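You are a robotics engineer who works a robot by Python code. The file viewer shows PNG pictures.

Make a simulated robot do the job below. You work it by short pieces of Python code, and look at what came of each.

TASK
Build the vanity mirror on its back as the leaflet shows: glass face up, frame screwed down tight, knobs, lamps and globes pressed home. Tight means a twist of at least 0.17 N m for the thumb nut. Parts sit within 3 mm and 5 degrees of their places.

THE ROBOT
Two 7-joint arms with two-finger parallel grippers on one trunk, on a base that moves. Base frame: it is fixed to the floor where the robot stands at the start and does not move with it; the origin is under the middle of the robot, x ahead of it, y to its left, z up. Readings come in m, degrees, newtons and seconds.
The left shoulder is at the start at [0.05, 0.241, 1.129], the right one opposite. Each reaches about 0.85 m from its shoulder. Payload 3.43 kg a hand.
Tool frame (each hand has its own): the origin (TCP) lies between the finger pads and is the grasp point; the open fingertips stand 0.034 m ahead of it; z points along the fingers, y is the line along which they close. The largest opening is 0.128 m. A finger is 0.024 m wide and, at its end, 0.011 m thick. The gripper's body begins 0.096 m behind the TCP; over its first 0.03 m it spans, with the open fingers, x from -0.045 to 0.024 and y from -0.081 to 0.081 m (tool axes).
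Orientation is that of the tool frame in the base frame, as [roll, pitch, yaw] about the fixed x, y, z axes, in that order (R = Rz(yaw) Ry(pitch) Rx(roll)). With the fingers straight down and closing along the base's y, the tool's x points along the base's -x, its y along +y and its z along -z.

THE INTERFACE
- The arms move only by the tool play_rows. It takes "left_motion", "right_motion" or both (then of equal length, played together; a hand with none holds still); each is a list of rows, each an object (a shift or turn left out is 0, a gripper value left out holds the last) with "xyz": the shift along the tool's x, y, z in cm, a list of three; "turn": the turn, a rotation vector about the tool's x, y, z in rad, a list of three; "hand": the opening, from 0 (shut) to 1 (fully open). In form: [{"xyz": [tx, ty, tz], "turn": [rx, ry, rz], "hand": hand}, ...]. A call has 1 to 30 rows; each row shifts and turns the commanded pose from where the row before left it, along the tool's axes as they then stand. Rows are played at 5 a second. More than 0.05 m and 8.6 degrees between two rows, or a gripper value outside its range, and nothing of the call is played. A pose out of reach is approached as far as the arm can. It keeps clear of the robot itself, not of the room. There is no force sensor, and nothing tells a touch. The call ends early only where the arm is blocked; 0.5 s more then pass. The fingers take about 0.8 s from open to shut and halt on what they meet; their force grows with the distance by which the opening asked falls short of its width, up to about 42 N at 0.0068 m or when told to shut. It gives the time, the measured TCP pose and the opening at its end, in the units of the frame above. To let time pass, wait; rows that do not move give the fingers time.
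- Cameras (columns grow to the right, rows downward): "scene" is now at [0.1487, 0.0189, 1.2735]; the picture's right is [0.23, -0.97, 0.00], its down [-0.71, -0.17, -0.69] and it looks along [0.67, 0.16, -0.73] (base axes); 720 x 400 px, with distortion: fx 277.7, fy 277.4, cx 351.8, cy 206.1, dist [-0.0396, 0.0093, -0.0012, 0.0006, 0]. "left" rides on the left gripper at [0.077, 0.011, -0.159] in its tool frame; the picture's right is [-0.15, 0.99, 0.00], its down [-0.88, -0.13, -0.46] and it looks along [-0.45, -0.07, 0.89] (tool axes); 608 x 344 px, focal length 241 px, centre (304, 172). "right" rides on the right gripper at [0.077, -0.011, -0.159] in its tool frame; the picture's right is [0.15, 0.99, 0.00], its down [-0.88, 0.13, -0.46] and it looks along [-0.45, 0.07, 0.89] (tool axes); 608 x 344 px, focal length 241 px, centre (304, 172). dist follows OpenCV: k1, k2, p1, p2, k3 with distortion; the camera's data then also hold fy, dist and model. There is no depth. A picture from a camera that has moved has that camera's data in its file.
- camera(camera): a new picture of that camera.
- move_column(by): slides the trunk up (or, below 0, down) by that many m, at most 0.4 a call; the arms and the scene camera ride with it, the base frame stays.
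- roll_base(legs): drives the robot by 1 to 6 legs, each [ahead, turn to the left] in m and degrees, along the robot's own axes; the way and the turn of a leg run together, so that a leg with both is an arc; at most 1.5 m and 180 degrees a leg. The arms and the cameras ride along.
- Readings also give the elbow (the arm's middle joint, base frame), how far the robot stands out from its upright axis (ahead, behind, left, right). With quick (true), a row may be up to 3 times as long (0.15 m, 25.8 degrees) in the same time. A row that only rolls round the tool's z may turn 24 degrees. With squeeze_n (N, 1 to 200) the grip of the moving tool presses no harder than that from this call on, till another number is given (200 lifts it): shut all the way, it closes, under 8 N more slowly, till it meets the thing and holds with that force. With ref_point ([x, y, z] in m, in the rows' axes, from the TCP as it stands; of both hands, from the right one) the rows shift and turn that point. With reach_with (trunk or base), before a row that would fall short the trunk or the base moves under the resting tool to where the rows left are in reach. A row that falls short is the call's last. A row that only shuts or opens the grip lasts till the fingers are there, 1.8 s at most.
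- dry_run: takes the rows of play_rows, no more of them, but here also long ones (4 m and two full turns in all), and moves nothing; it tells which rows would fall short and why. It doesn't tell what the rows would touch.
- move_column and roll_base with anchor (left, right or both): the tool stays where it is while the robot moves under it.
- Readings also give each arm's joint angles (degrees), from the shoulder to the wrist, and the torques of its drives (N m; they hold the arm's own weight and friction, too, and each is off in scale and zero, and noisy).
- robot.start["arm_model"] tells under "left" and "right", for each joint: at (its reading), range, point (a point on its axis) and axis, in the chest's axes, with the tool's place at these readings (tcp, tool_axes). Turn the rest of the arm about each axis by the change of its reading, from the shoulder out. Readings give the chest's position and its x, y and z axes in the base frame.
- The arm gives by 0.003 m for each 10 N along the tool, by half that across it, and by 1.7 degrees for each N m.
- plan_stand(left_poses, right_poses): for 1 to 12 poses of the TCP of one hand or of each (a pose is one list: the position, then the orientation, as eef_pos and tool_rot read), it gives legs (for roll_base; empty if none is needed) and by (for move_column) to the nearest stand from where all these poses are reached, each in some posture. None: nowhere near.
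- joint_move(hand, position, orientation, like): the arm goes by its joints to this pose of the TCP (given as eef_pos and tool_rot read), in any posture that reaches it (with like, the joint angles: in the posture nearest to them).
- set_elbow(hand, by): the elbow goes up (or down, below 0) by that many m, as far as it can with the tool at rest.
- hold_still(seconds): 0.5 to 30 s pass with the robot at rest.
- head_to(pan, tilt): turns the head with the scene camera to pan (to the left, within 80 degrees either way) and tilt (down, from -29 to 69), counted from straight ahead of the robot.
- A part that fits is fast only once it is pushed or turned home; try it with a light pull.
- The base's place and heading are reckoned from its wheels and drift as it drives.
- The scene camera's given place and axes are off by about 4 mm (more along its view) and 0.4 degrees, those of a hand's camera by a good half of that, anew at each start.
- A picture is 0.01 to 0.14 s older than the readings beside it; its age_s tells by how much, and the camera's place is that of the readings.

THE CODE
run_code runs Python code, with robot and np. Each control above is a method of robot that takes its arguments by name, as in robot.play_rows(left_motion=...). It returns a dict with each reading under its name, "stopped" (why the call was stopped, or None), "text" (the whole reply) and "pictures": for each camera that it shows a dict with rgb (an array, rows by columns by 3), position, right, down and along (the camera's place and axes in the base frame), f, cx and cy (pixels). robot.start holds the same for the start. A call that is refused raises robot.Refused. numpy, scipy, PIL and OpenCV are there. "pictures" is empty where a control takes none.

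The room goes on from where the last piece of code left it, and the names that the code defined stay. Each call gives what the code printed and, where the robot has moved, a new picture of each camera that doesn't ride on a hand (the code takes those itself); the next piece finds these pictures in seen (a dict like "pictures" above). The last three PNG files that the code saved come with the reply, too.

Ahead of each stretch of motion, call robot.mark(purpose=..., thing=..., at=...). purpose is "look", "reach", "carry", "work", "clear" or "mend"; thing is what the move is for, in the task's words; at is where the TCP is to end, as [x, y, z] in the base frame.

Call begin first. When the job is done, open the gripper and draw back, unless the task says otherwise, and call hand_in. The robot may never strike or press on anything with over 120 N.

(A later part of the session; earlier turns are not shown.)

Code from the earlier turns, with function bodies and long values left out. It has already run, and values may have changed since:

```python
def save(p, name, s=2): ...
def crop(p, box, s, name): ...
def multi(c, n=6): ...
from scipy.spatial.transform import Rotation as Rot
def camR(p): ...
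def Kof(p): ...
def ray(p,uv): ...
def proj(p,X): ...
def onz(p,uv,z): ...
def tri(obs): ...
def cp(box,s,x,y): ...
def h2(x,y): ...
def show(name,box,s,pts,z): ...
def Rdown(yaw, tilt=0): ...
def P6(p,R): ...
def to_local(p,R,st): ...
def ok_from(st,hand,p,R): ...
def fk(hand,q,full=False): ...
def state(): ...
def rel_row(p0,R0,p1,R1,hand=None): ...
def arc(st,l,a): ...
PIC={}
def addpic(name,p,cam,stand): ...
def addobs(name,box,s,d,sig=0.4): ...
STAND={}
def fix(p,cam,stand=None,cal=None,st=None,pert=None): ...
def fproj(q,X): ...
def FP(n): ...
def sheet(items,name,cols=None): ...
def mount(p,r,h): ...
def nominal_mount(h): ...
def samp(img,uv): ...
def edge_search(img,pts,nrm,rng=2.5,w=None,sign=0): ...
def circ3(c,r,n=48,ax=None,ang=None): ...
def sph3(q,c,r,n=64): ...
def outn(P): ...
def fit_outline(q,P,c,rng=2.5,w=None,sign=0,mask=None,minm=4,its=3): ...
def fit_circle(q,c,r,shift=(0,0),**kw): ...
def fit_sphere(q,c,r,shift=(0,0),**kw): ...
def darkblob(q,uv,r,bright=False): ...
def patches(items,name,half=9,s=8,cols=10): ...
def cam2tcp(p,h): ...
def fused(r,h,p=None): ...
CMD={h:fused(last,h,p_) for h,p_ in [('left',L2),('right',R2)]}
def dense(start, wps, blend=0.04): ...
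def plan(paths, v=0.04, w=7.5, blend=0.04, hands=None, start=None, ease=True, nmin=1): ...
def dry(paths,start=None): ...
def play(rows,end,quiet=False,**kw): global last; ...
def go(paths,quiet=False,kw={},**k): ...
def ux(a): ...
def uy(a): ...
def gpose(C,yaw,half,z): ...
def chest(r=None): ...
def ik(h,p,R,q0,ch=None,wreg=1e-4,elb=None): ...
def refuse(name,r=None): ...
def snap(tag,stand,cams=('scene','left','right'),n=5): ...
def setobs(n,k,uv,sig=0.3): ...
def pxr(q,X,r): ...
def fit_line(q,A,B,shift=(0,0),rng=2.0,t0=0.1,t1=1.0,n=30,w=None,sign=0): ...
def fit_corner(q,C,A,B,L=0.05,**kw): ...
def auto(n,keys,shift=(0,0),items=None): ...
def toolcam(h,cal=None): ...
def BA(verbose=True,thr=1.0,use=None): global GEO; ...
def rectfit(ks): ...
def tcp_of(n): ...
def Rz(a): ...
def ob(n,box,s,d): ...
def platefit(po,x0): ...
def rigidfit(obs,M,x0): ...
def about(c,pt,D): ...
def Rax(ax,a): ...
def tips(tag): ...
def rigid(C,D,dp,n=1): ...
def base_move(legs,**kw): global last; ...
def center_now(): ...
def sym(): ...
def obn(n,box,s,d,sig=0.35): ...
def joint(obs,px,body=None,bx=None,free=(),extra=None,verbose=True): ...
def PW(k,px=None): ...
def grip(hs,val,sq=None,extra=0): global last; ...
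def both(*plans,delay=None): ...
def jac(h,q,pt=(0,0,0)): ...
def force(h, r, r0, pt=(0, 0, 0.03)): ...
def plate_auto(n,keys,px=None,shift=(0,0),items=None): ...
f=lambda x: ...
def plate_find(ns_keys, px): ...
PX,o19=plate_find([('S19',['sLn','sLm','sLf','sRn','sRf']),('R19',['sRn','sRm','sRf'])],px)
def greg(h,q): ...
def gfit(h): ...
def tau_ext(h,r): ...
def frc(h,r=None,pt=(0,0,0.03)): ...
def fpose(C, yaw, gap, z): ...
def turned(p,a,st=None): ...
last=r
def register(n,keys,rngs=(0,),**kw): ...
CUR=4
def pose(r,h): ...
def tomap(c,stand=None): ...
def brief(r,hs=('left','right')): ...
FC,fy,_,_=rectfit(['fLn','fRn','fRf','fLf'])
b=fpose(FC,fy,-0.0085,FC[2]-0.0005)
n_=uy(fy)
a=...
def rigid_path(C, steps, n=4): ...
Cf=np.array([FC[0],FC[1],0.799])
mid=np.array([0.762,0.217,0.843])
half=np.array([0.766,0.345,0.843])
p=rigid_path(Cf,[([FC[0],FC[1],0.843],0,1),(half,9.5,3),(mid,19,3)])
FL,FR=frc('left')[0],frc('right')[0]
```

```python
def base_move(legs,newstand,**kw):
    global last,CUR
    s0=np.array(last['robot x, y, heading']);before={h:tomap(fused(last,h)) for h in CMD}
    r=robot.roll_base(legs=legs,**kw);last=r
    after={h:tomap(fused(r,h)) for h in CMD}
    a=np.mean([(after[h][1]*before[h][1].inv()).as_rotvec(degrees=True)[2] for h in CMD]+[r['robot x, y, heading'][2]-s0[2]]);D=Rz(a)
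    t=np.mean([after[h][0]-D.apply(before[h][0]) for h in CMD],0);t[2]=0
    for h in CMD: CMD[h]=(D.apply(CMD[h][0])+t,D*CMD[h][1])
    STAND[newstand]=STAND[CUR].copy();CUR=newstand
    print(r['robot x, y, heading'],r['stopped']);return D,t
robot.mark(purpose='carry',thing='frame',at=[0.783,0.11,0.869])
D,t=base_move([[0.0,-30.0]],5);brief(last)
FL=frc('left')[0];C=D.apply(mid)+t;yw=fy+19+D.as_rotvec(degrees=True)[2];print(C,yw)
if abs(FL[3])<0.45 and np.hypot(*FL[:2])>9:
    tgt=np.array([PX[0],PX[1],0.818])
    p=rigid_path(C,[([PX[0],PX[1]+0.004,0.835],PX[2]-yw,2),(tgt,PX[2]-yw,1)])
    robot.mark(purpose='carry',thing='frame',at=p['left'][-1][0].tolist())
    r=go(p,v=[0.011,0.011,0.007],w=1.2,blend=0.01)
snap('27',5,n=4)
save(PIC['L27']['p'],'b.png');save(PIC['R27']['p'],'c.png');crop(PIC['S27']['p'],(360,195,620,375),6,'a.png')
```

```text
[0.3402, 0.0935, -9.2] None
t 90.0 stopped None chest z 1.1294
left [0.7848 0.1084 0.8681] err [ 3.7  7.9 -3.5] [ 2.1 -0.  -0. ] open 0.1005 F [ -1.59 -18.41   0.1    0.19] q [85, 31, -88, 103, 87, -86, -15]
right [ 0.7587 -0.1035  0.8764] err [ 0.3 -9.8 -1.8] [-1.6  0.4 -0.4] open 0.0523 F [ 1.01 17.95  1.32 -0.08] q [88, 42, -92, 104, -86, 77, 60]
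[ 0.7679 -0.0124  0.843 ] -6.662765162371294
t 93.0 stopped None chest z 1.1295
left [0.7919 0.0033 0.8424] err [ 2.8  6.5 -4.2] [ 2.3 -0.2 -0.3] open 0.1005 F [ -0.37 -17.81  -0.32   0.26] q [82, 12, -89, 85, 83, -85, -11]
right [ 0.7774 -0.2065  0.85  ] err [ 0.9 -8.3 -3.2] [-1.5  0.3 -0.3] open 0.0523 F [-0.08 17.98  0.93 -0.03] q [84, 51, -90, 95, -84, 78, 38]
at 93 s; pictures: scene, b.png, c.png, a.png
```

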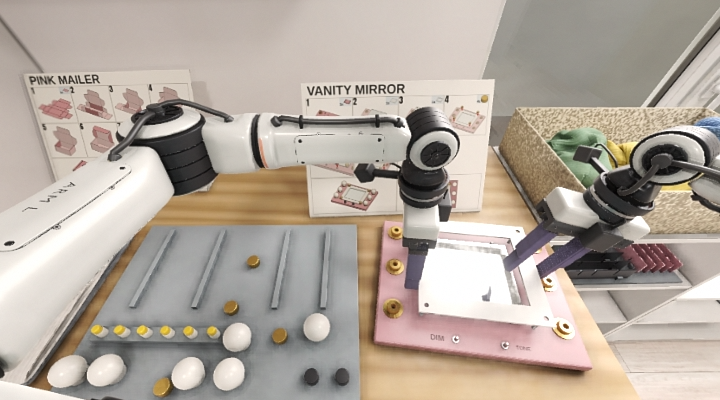

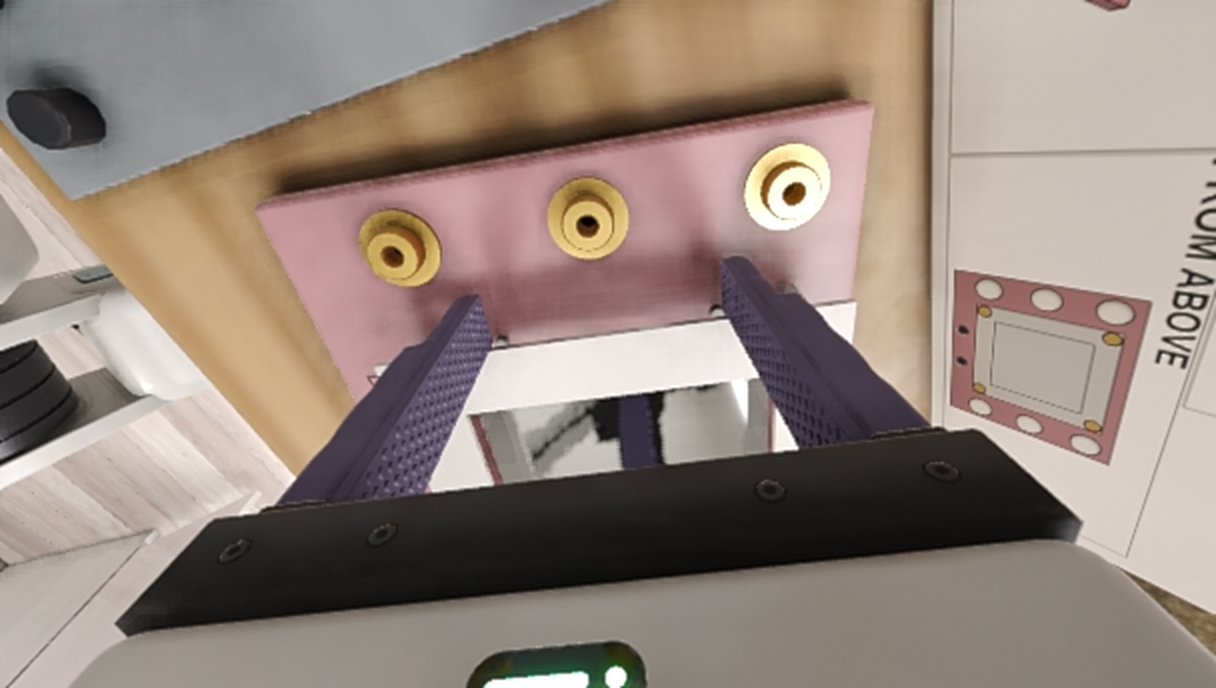

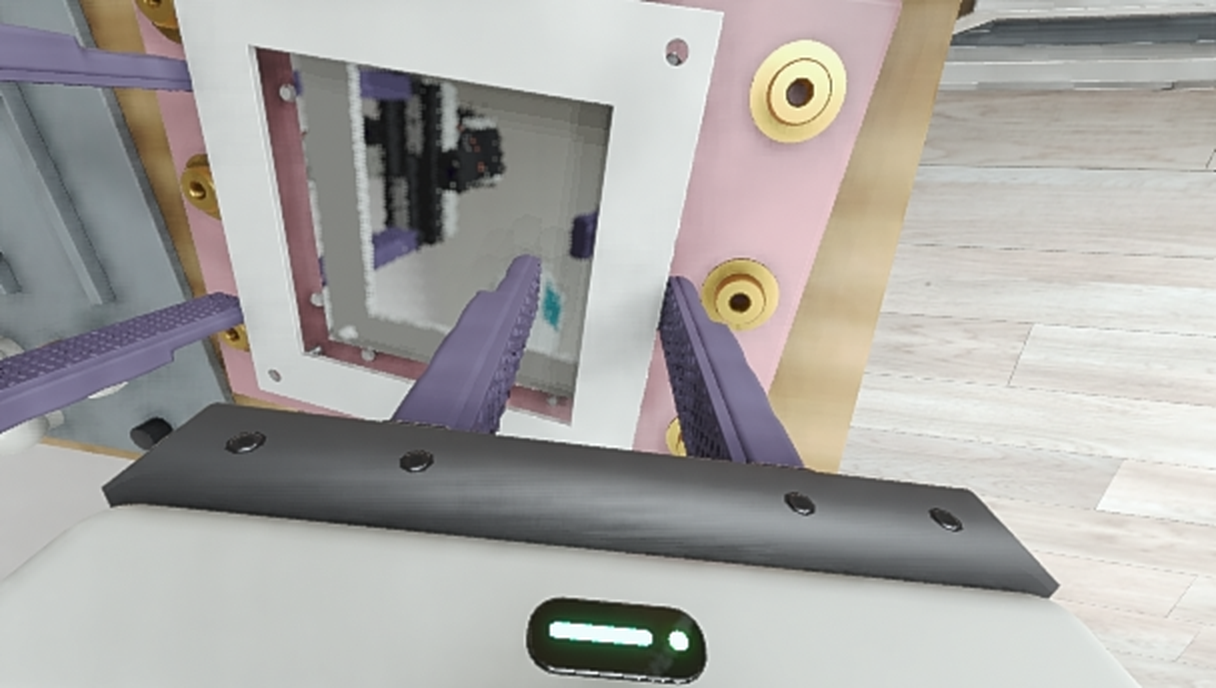

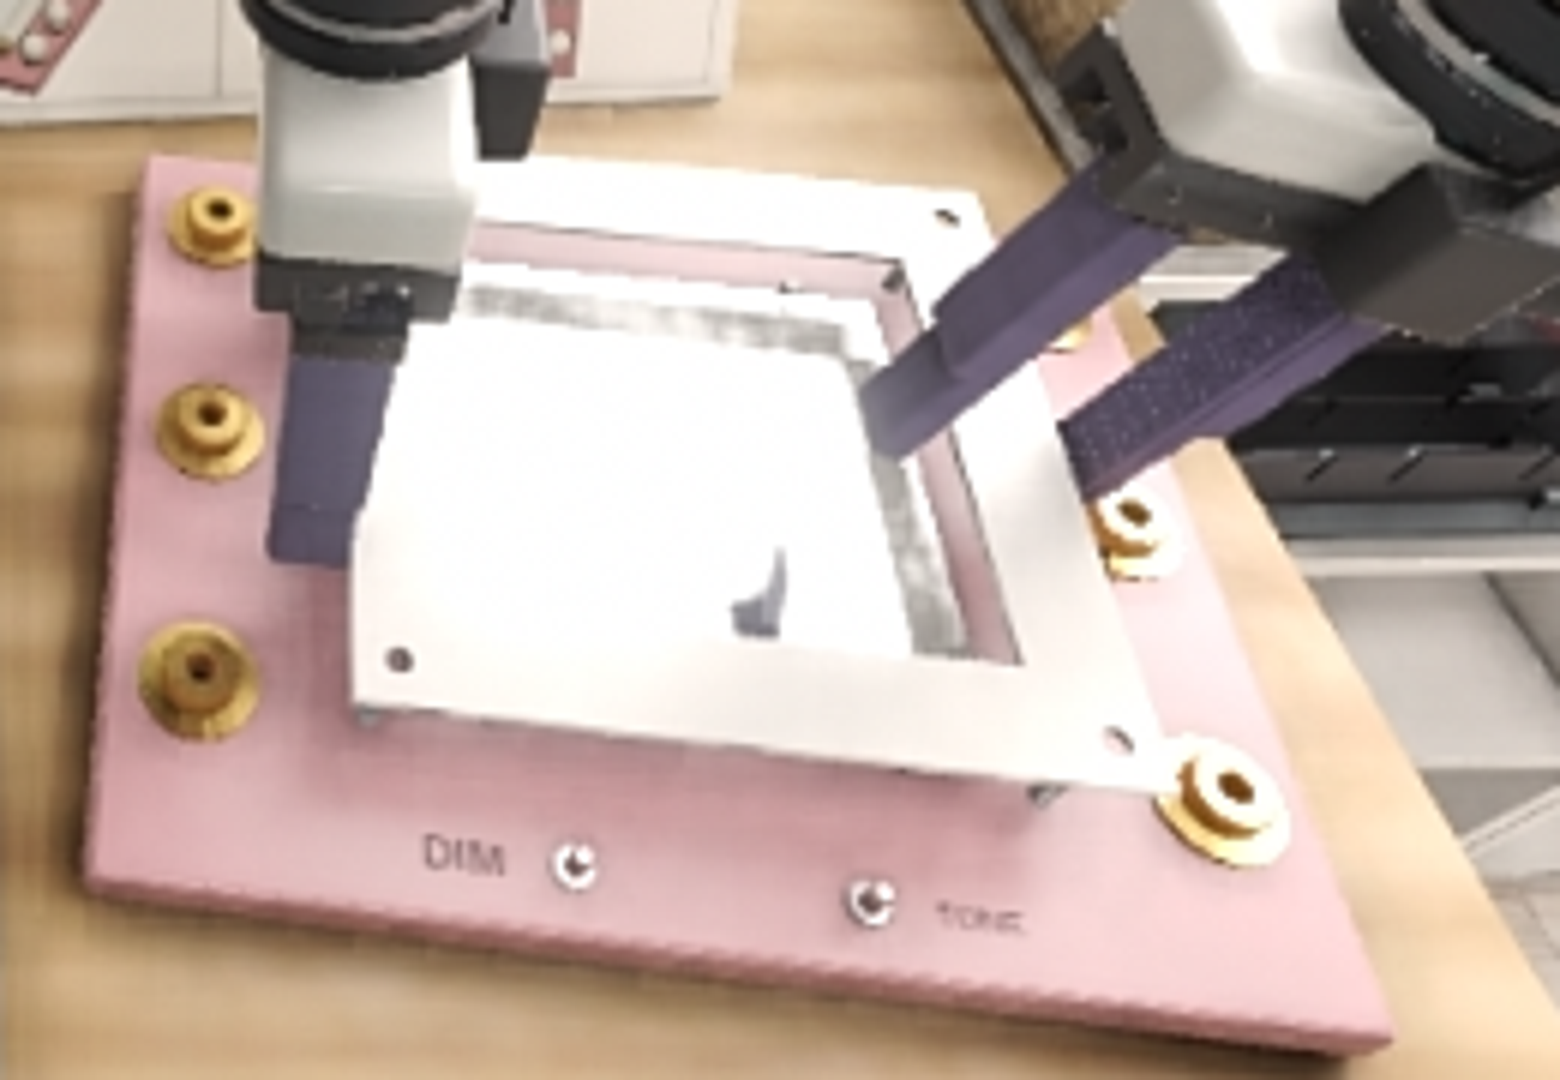

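```python
FM={}
for s,sy in (('L',1),('R',-1)):
    for t_,sx in (('n',-1),('f',1)):
        FM['h'+s+t_]=np.array([sx*0.091,sy*0.0959,0]);FM['f'+s+t_]=np.array([sx*0.1042,sy*0.1095,0]);FM['i'+s+t_]=np.array([sx*0.0714,sy*0.0757,0])
sheet([(PIC['R27']['p'],(295,0,435,75),10),(PIC['R27']['p'],(90,0,230,75),10)],'a.png',1)
sheet([(PIC['R27']['p'],(110,140,200,215),8),(PIC['R27']['p'],(260,170,350,235),8),(PIC['L27']['p'],(175,160,265,235),8),(PIC['L27']['p'],(345,130,435,205),8)],'b.png',2)
```

```text
at 93 s; pictures: a.png, b.png
```

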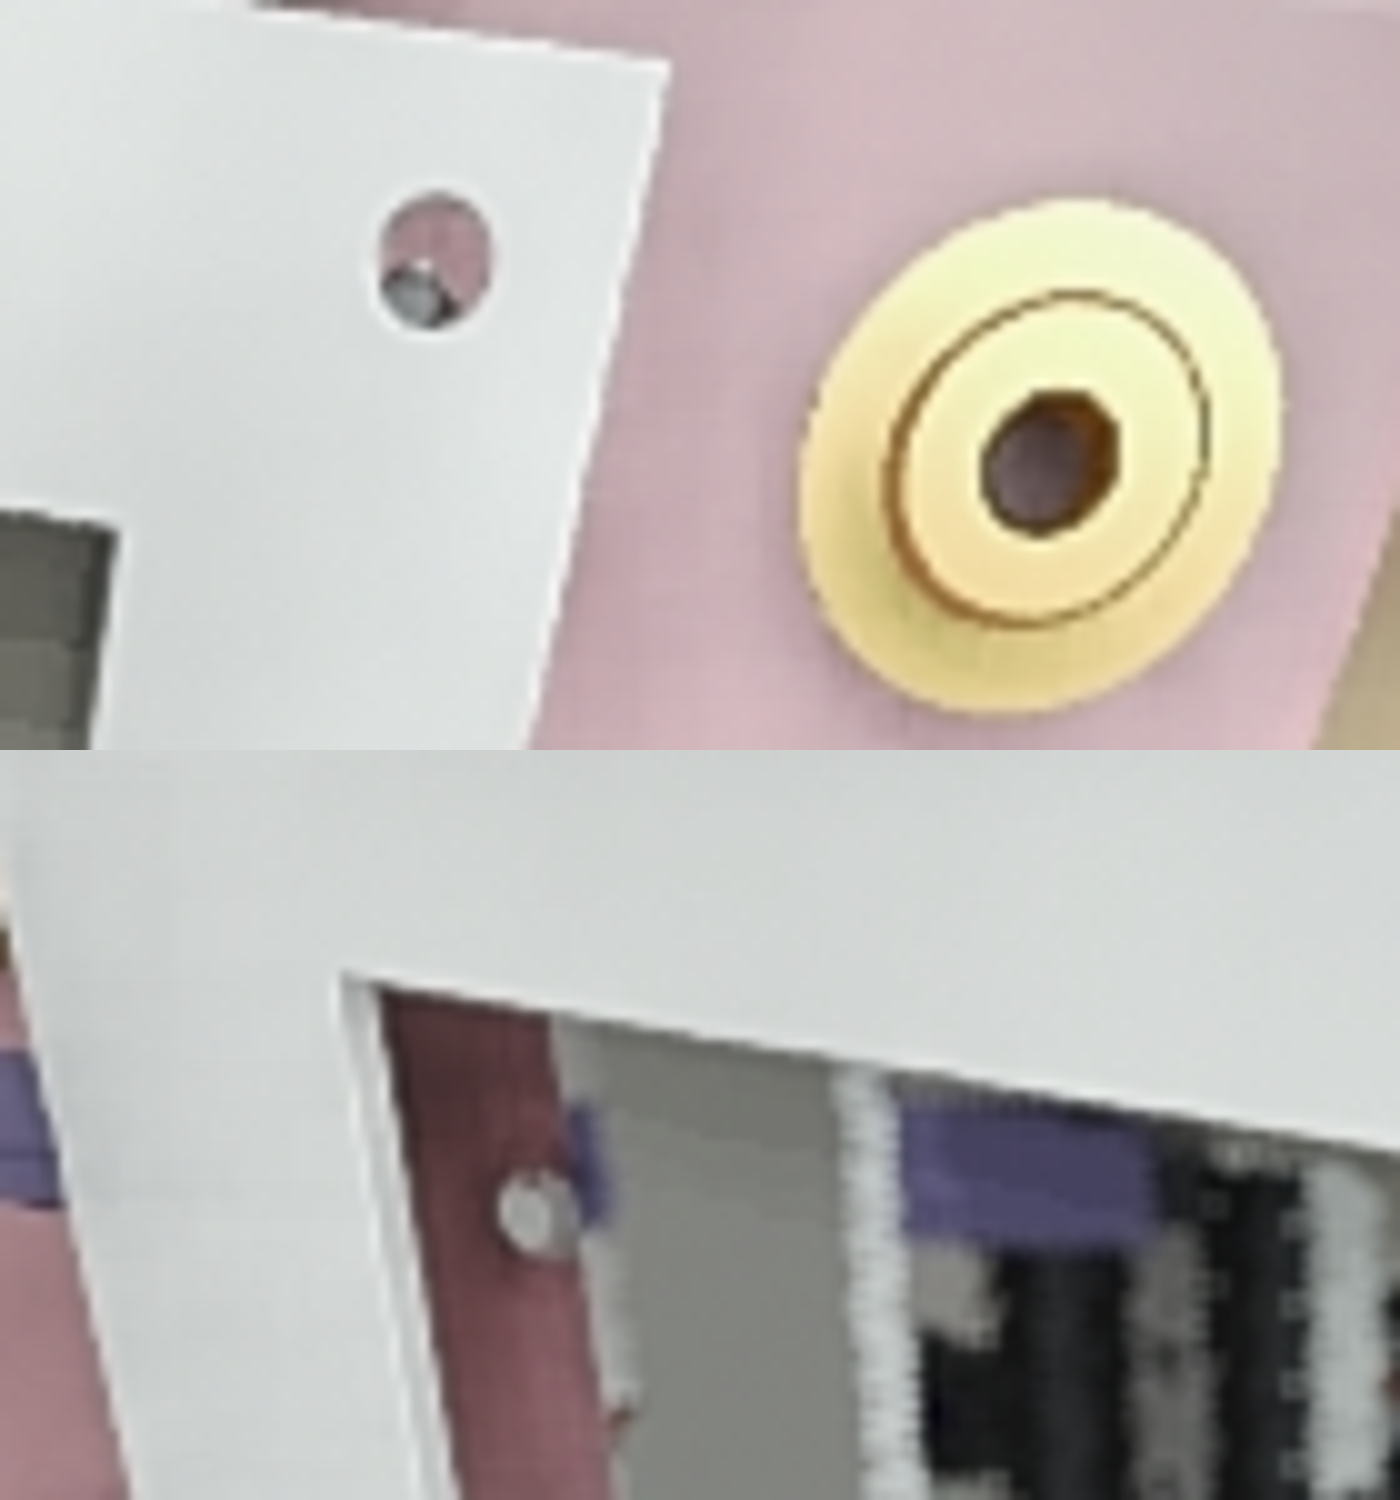

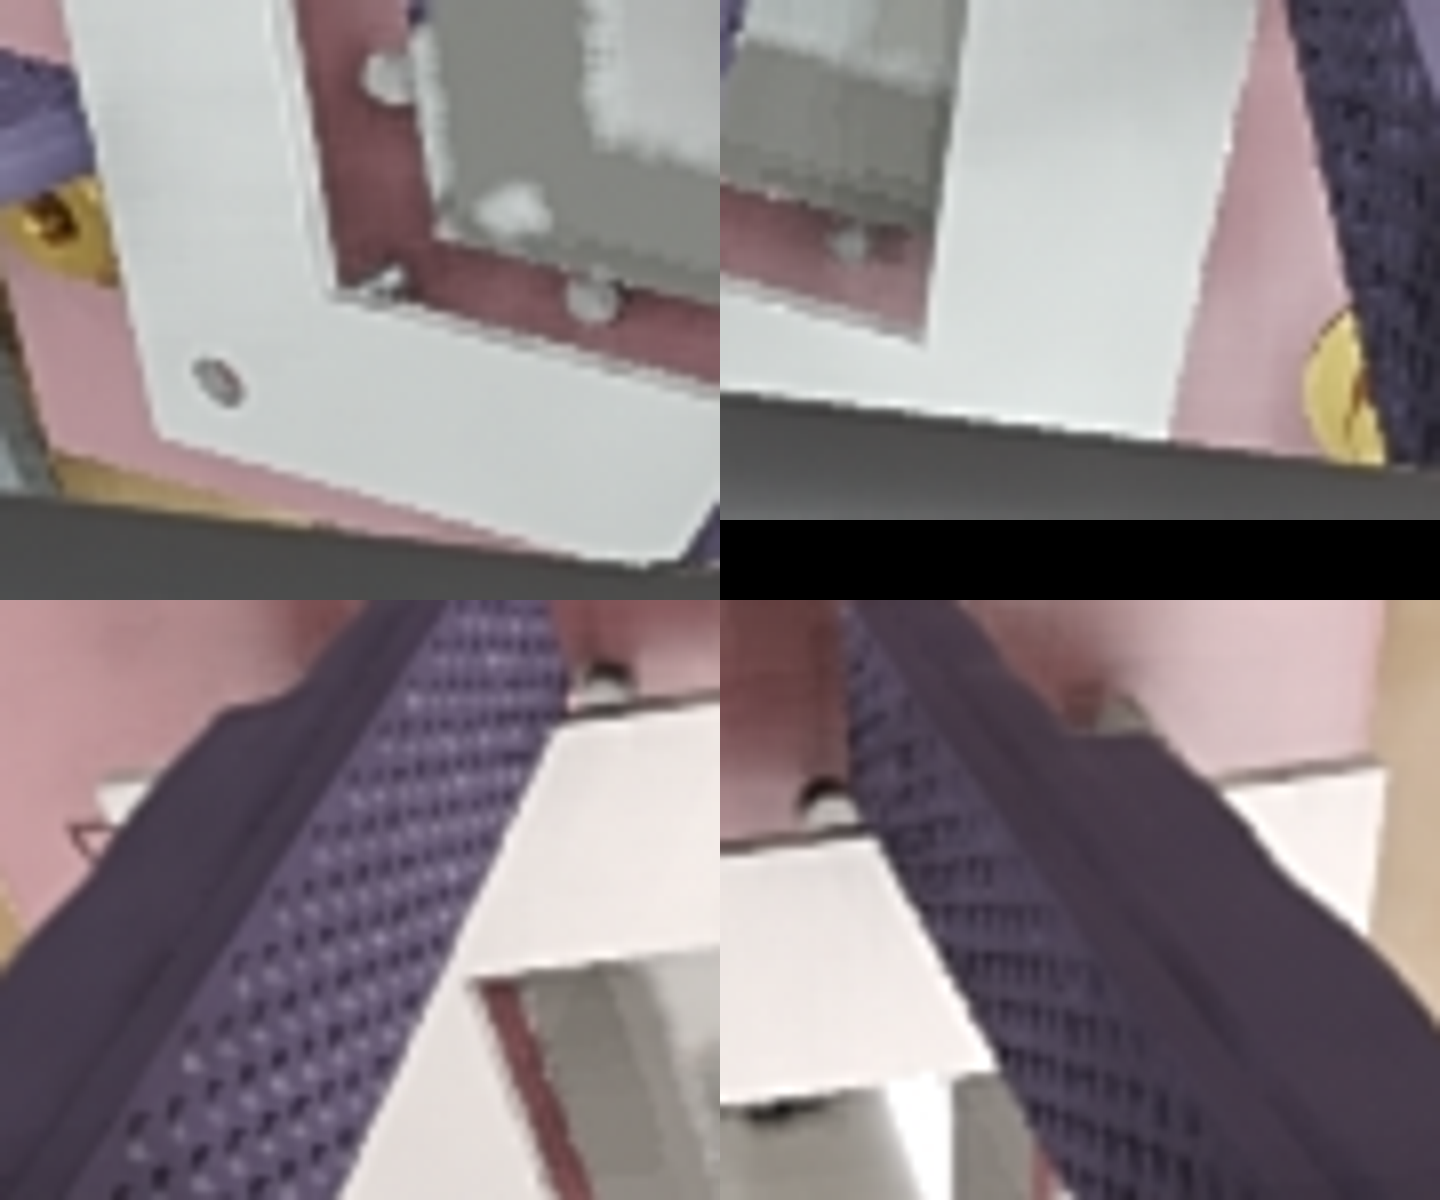

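```python
def frame_in_hand(tag):
    return (obn('R'+tag,(295,0),10,dict(hRf=(436,260),fRf=(671,62),iRf=(122,532)),0.25)+obn('R'+tag,(90,0),10,dict(iLf=(338,970-750)))+obn('R'+tag,(110,140),8,dict(hLn=(218,382),fLn=(160,438),iLn=(325,300)))
      +obn('R'+tag,(260,170),8,dict(iRn=(928-720,349)),0.5)+obn('L'+tag,(175,160),8,dict(fLn=(97,787-600),iLn=(463,980-600)))+obn('L'+tag,(345,130),8,dict(fLf=(1387-720,769-600))))
o27=frame_in_hand('27')+obn('S27',(360,195),6,dict(hLn=(399,660),hRn=(1118,740),hRf=(946,216),fLn=(354,701),iRn=(1027,666),iRf=(903,259),wL=(576,866),wR=(872,902)))
p27=obn('S27',(360,195),6,dict(sLn=(200,667),sLm=(209,413),sLf=(218,210),sRn=(1234,787),sRm=(1132,513)))+obn('L27',(0,0),2,dict(sLn=(393,257),sLm=(588,226),sLf=(793,193)))+obn('R27',(0,0),2,dict(sRf=(800,92),sRm=(739,303),sLm=(196,190)))+obn('R27',(90,0),10,dict(pLf=(527,1215-750)),0.5)
px,FX,_=joint(o27+p27,PX,FM,np.r_[PX[:2],0.815,0,0,PX[2]])
it=[];p27=plate_auto('S27',['sLn','sLm','sLf','sRn','sRm'],px,items=it)+plate_auto('L27',['sLn','sLm','sLf'],px,items=it)+plate_auto('R27',['sRm','sRf'],px,items=it)+p27[-2:];patches(it,'a.png',half=12,s=6)
PX,FX,_=joint(o27+p27,px,FM,FX)
def frel():
    Rf=Rot.from_euler('xyz',FX[3:],degrees=True)
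    print('frame',FX,'rel',(Rz(-PX[2]).apply(FX[:3]-[PX[0],PX[1],PX[3]])*1e3).round(2),round(FX[5]-PX[2],2))
    print({k:((Rf.apply(FM['h'+k])+FX[:3]-PW('t'+k))*1e3).round(1).tolist() for k in ['Ln','Lf','Rn','Rf']});return Rf
Rf=frel()
f=fit_circle(FP('R27'),Rf.apply(FM['hRf'])+FX[:3],0.004,rng=2);print('hole r',0.004*f['s'])
```

```text
plate [ 0.7823 -0.1146 -3.5837  0.0006] rms 0.56 [('R27', 'fRf', [1.9, -0.8]), ('R27', 'iRf', [-1.7, 0.3]), ('R27', 'iLf', [0.2, 1.1]), ('R27', 'iRn', [-1.4, -1.5]), ('L27', 'iLn', [0.8, 0.8]), ('S27', 'iRn', [-1.1, -0.1])]
plate [ 0.7822 -0.1148 -3.6296  0.0009] rms 0.56 [('R27', 'fRf', [1.9, -0.8]), ('R27', 'iRf', [-1.7, 0.3]), ('R27', 'iLf', [0.4, 1.1]), ('R27', 'iRn', [-1.4, -1.3]), ('L27', 'fLn', [-0.9, -0.4]), ('L27', 'iLn', [0.7, 1.0]), ('S27', 'iRn', [-1.1, -0.1])]
frame [ 0.783  -0.1186  0.8185 -0.7092 -0.4107 -3.8796] rel [  1.07  -3.75 817.55] -0.25
{'Ln': [1.3, -3.5, 21.3], 'Lf': [1.2, -4.2, 22.6], 'Rn': [0.4, -3.4, 23.7], 'Rf': [0.4, -4.2, 25.0]}
hole r 0.003909495621230971
at 93 s; pictures: a.png
```

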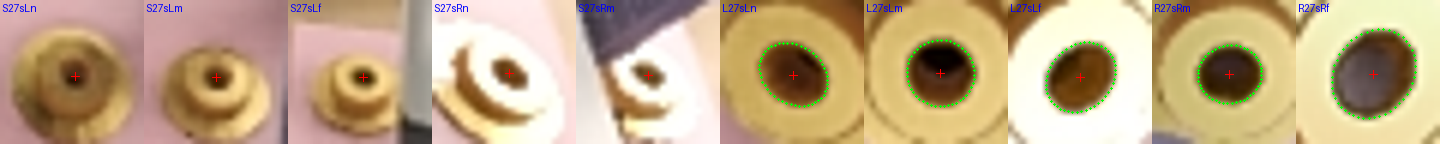

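```python
for k in FM:
    if k[0]=='f': FM[k]=np.sign(FM[k])*[0.1038,0.1087,0]
    if k[0]=='i': FM[k]=np.sign(FM[k])*[0.072,0.0767,0]
PX,FX,_=joint(o27+p27,PX,FM,FX);Rf=frel()
p=rigid(FX[:3],Rz(PX[2])*Rf.inv(),np.r_[PX[:2],PW('tLn')[2]+0.0065]-FX[:3],1)
robot.mark(purpose='carry',thing='frame',at=p['left'][-1][0].tolist())
r=go(p,v=0.004,w=0.5)
snap('28',5,n=4)
def fsheets(tag):
    R_=PIC['R'+tag]['p'];L_=PIC['L'+tag]['p']
    sheet([(R_,(295,0,435,75),10),(R_,(90,0,230,75),10)],'a.png',1)
    sheet([(R_,(110,140,200,215),8),(R_,(260,170,350,235),8),(L_,(175,160,265,235),8),(L_,(345,130,435,205),8)],'b.png',2)
    crop(PIC['S'+tag]['p'],(360,195,620,375),6,'c.png')
fsheets('28')
```

```text
plate [ 0.7822 -0.1147 -3.5972  0.0011] rms 0.26 [('R27', 'iRn', [-0.8, -0.3])]
frame [ 0.7832 -0.1183  0.8185 -0.9807 -0.147  -3.9125] rel [  1.17  -3.58 817.42] -0.32
{'Ln': [1.5, -3.2, 21.1], 'Lf': [1.4, -4.2, 21.6], 'Rn': [0.4, -3.1, 24.4], 'Rf': [0.4, -4.1, 24.9]}
t 94.7 stopped None chest z 1.1291
left [0.7896 0.0073 0.8279] err [ 2.   7.3 -4.2] [ 2.  -0.4  0.1] open 0.1005 F [ -0.45 -16.85   1.27   0.33] q [82, 12, -91, 85, 83, -84, -10]
right [ 0.7777 -0.205   0.8337] err [ 1.7 -9.8 -1.6] [-1.5  0.1 -0.4] open 0.0521 F [-0.37 18.08  0.66 -0.1 ] q [82, 51, -91, 94, -85, 75, 36]
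at 95 s; pictures: scene, a.png, b.png, c.png
```

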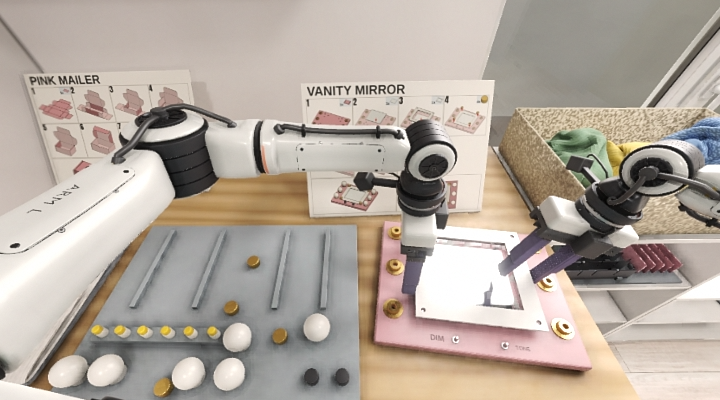

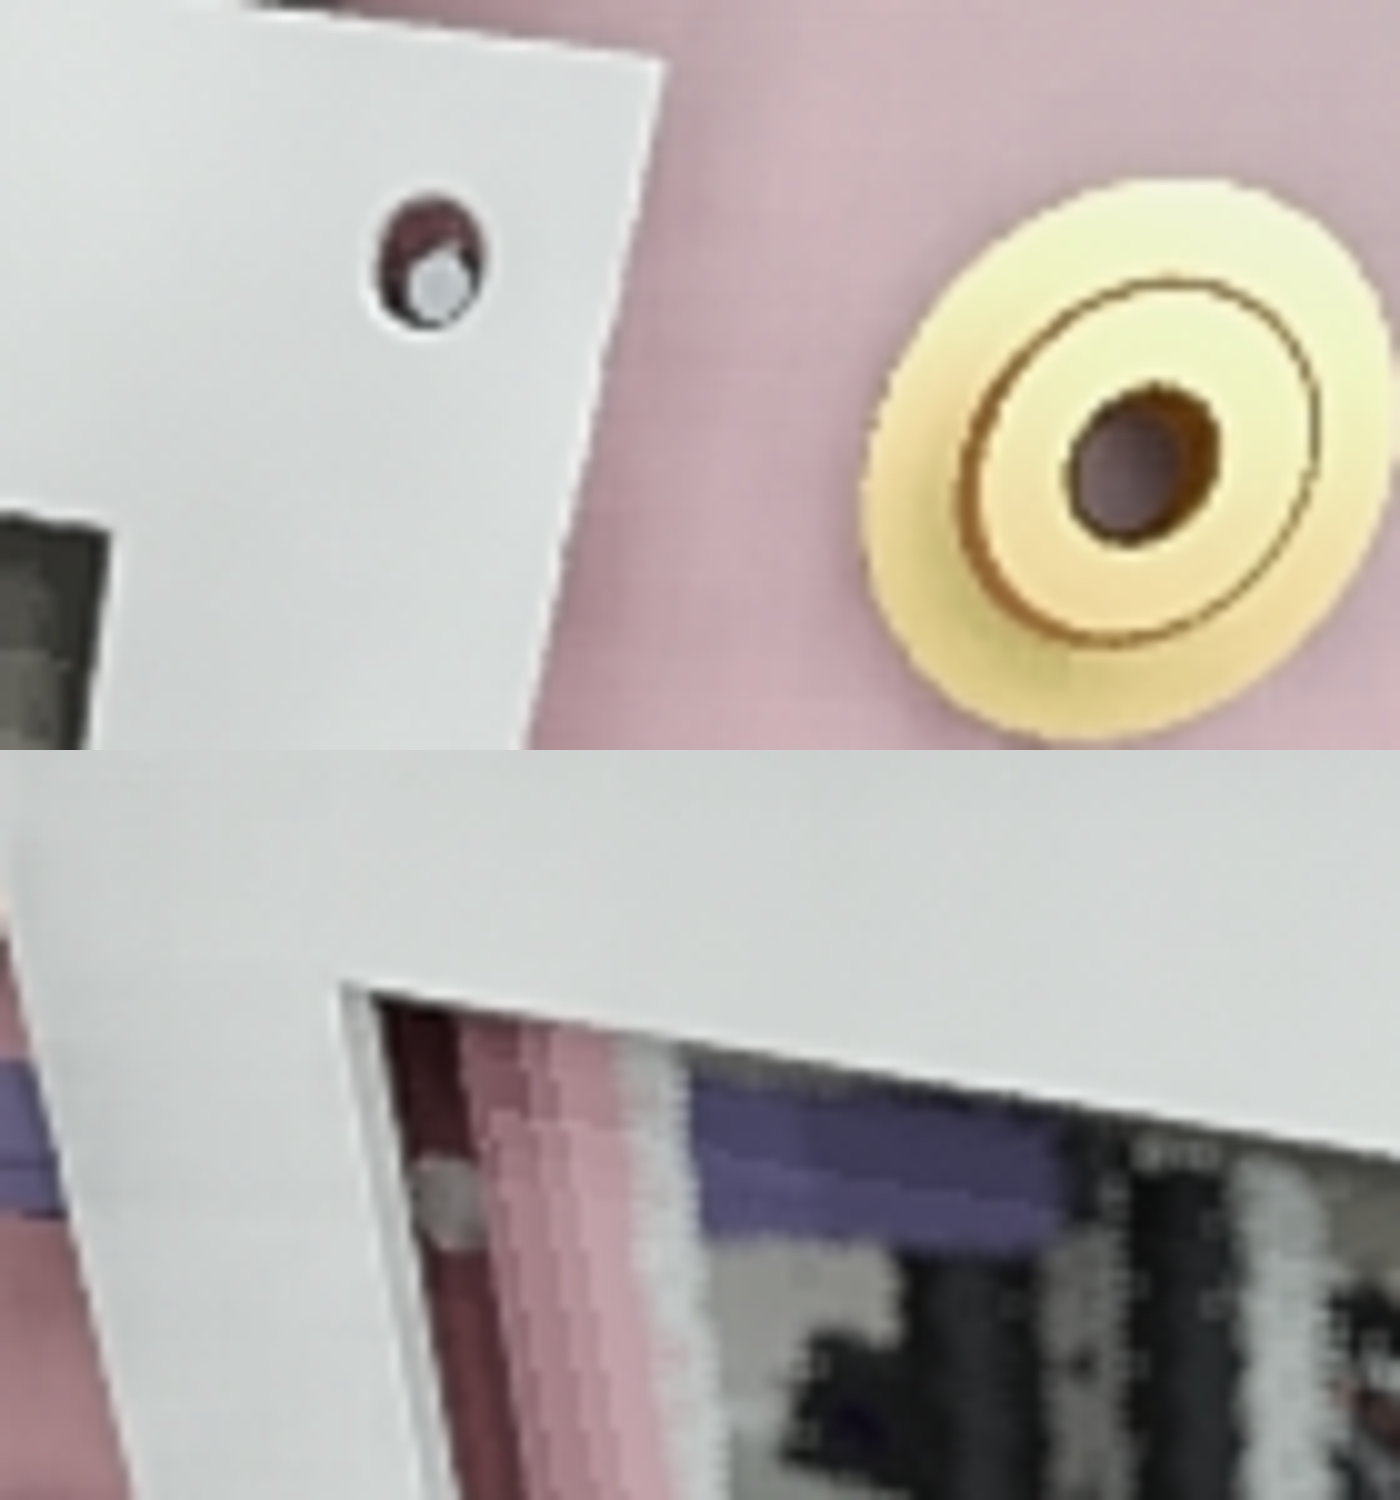

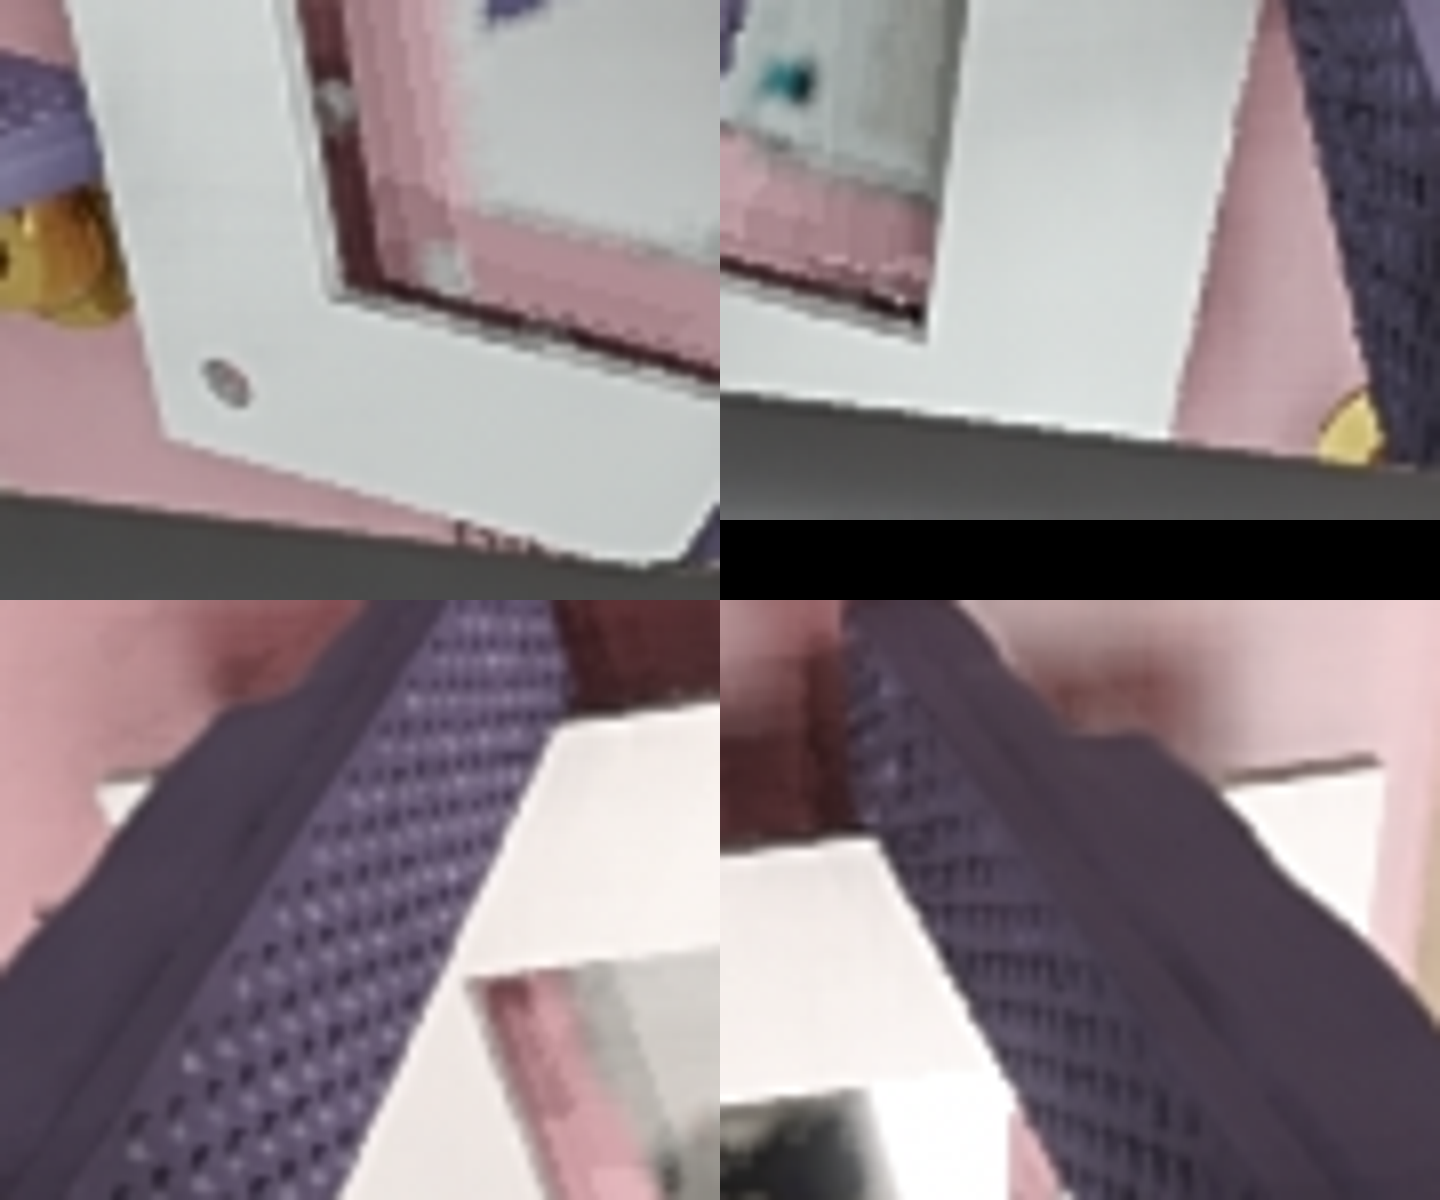

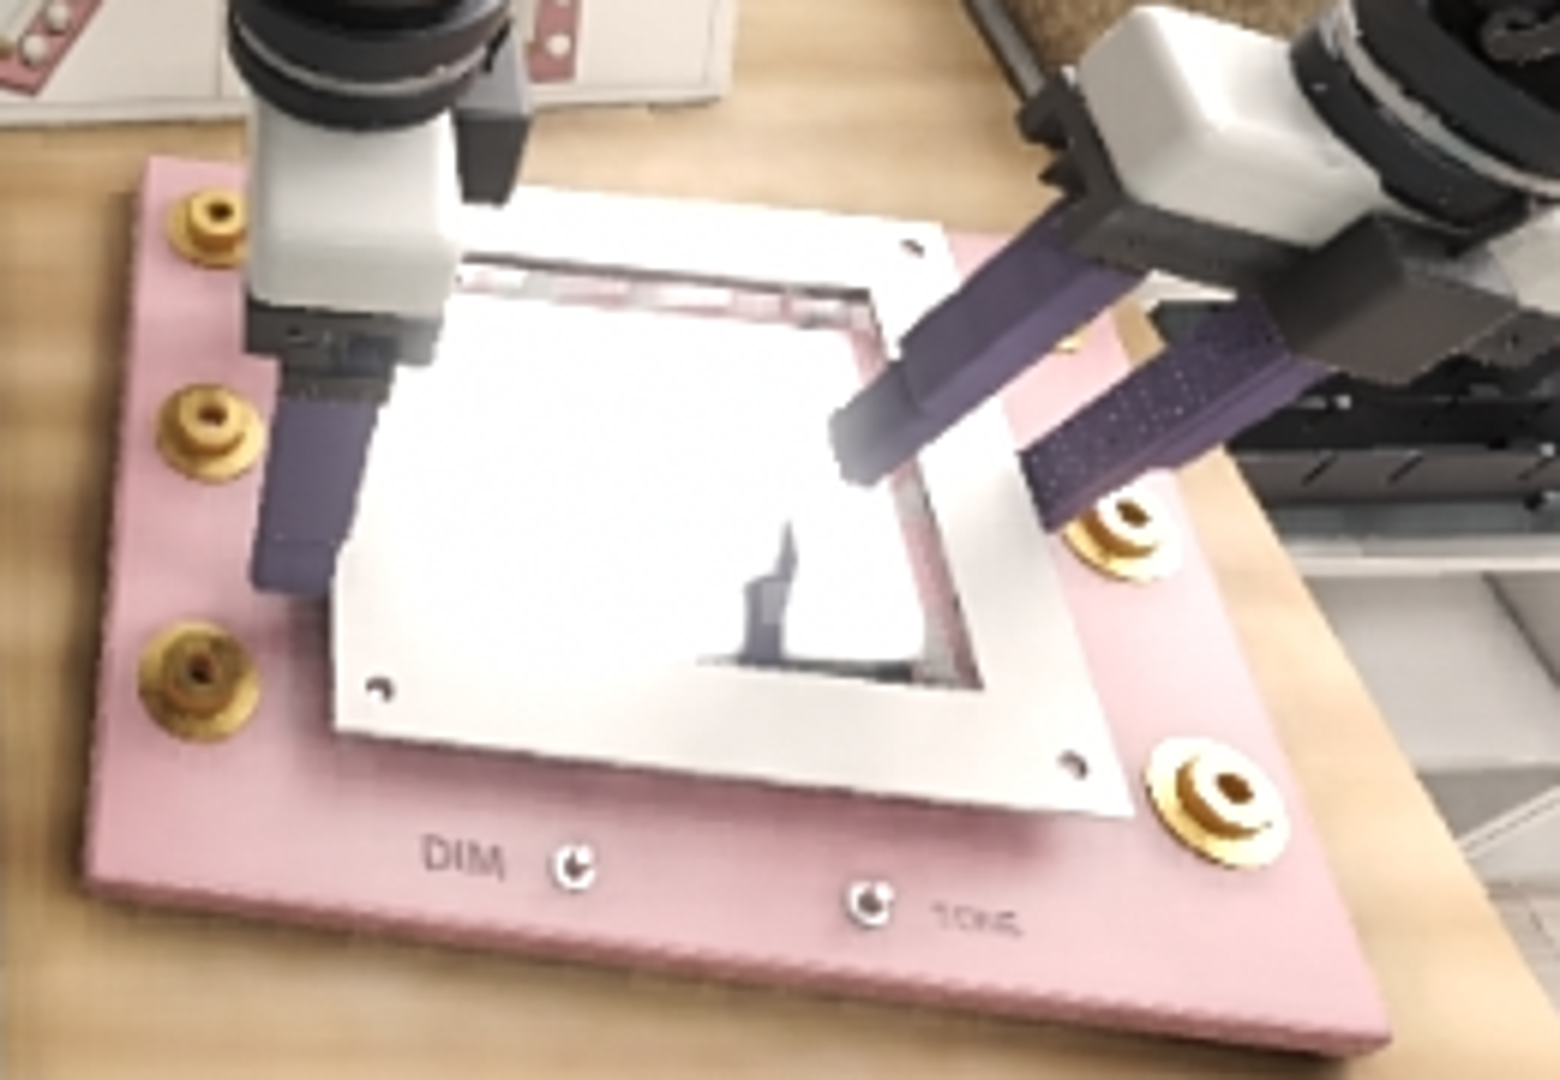

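```python
o28=(obn('R28',(295,0),10,dict(hRf=(431,261),fRf=(667,62),iRf=(114,531),tRf=(438,286)),0.25)+obn('R28',(90,0),10,dict(iLf=(338,980-750)))+obn('R28',(110,140),8,dict(hLn=(227,383),fLn=(167,437),iLn=(331,301)))
      +obn('R28',(260,170),8,dict(iRn=(928-720,345)),0.5)+obn('L28',(175,160),8,dict(fLn=(97,787-600),iLn=(463,980-600)))+obn('L28',(345,130),8,dict(fLf=(1386-720,768-600)))
      +obn('S28',(360,195),6,dict(hLn=(379,689),hRn=(1072,765),hRf=(911,246),fLn=(336,729),fRn=(1133,815),iRn=(986,690),iRf=(869,289),wL=(575,867),wR=(871,902))))
p28=plate_auto('S28',['sLn','sLm','sLf','sRn','sRm'])+plate_auto('L28',['sLn','sLm','sLf'])+plate_auto('R28',['sRm','sRf'])
PX,FX,_=joint(o28+p28+p27,PX,FM,FX);Rf=frel()
for h in CMD:
    T,R=tcp_of(h[0].upper()+'28')
    for pt in ([[-0.012,-0.051,0.034],[0.012,-0.051,0.034],[-0.012,0.051,0.034],[0.012,0.051,0.034]] if h=='left' else [[0,0.026,0.034],[0,0.037,0.034],[0,-0.026,0.034]]): print(h,(Rf.inv().apply(T+R.apply(pt)-FX[:3])*1e3).round(1))
```

```text
plate [ 0.7822 -0.1148 -3.5873  0.0013] rms 0.23 []
frame [ 0.7826 -0.115   0.8023 -0.0856 -0.2284 -3.4305] rel [  0.48  -0.17 801.07] 0.16
{'Ln': [0.2, -0.4, 6.2], 'Lf': [0.2, 0.1, 6.9], 'Rn': [0.7, -0.5, 6.4], 'Rf': [0.7, 0.0, 7.2]}
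left [-51.6 108.3  -8.1]
left [-51.6 132.3  -9.3]
left [ 50.4 108.4  -8.3]
left [ 50.4 132.4  -9.5]
right [   0.2 -107.2   -8.5]
right [   0.1 -117.9  -11.1]
right [  0.5 -56.6   3.6]
at 95 s; pictures: none, as the robot has not moved
```

```python
p=rigid(FX[:3],Rz(PX[2])*Rf.inv(),np.r_[PX[:2]-FX[:2],-0.0100],1)
robot.mark(purpose='carry',thing='frame',at=p['left'][-1][0].tolist())
r=go(p,v=0.002,w=0.5)
snap('29',5,n=3)
sheet([(PIC['R29']['p'],(295,0,435,75),8),(PIC['R29']['p'],(110,140,250,215),8)],'a.png',1);crop(PIC['S29']['p'],(360,195,620,375),6,'c.png')
```

```text
t 96.3 stopped None chest z 1.1291
left [0.7901 0.007  0.8171] err [ 2.6  6.9 -5.1] [ 2.1 -0.2 -0.1] open 0.1005 F [ -0.33 -16.49  -0.3    0.21] q [81, 11, -92, 84, 82, -83, -11]
right [ 0.776  -0.2054  0.8228] err [  0.6 -10.4  -2.3] [-1.6  0.  -0.3] open 0.0519 F [-0.06 16.82  0.73 -0.03] q [81, 50, -91, 94, -85, 74, 36]
at 96 s; pictures: scene, a.png, c.png
```

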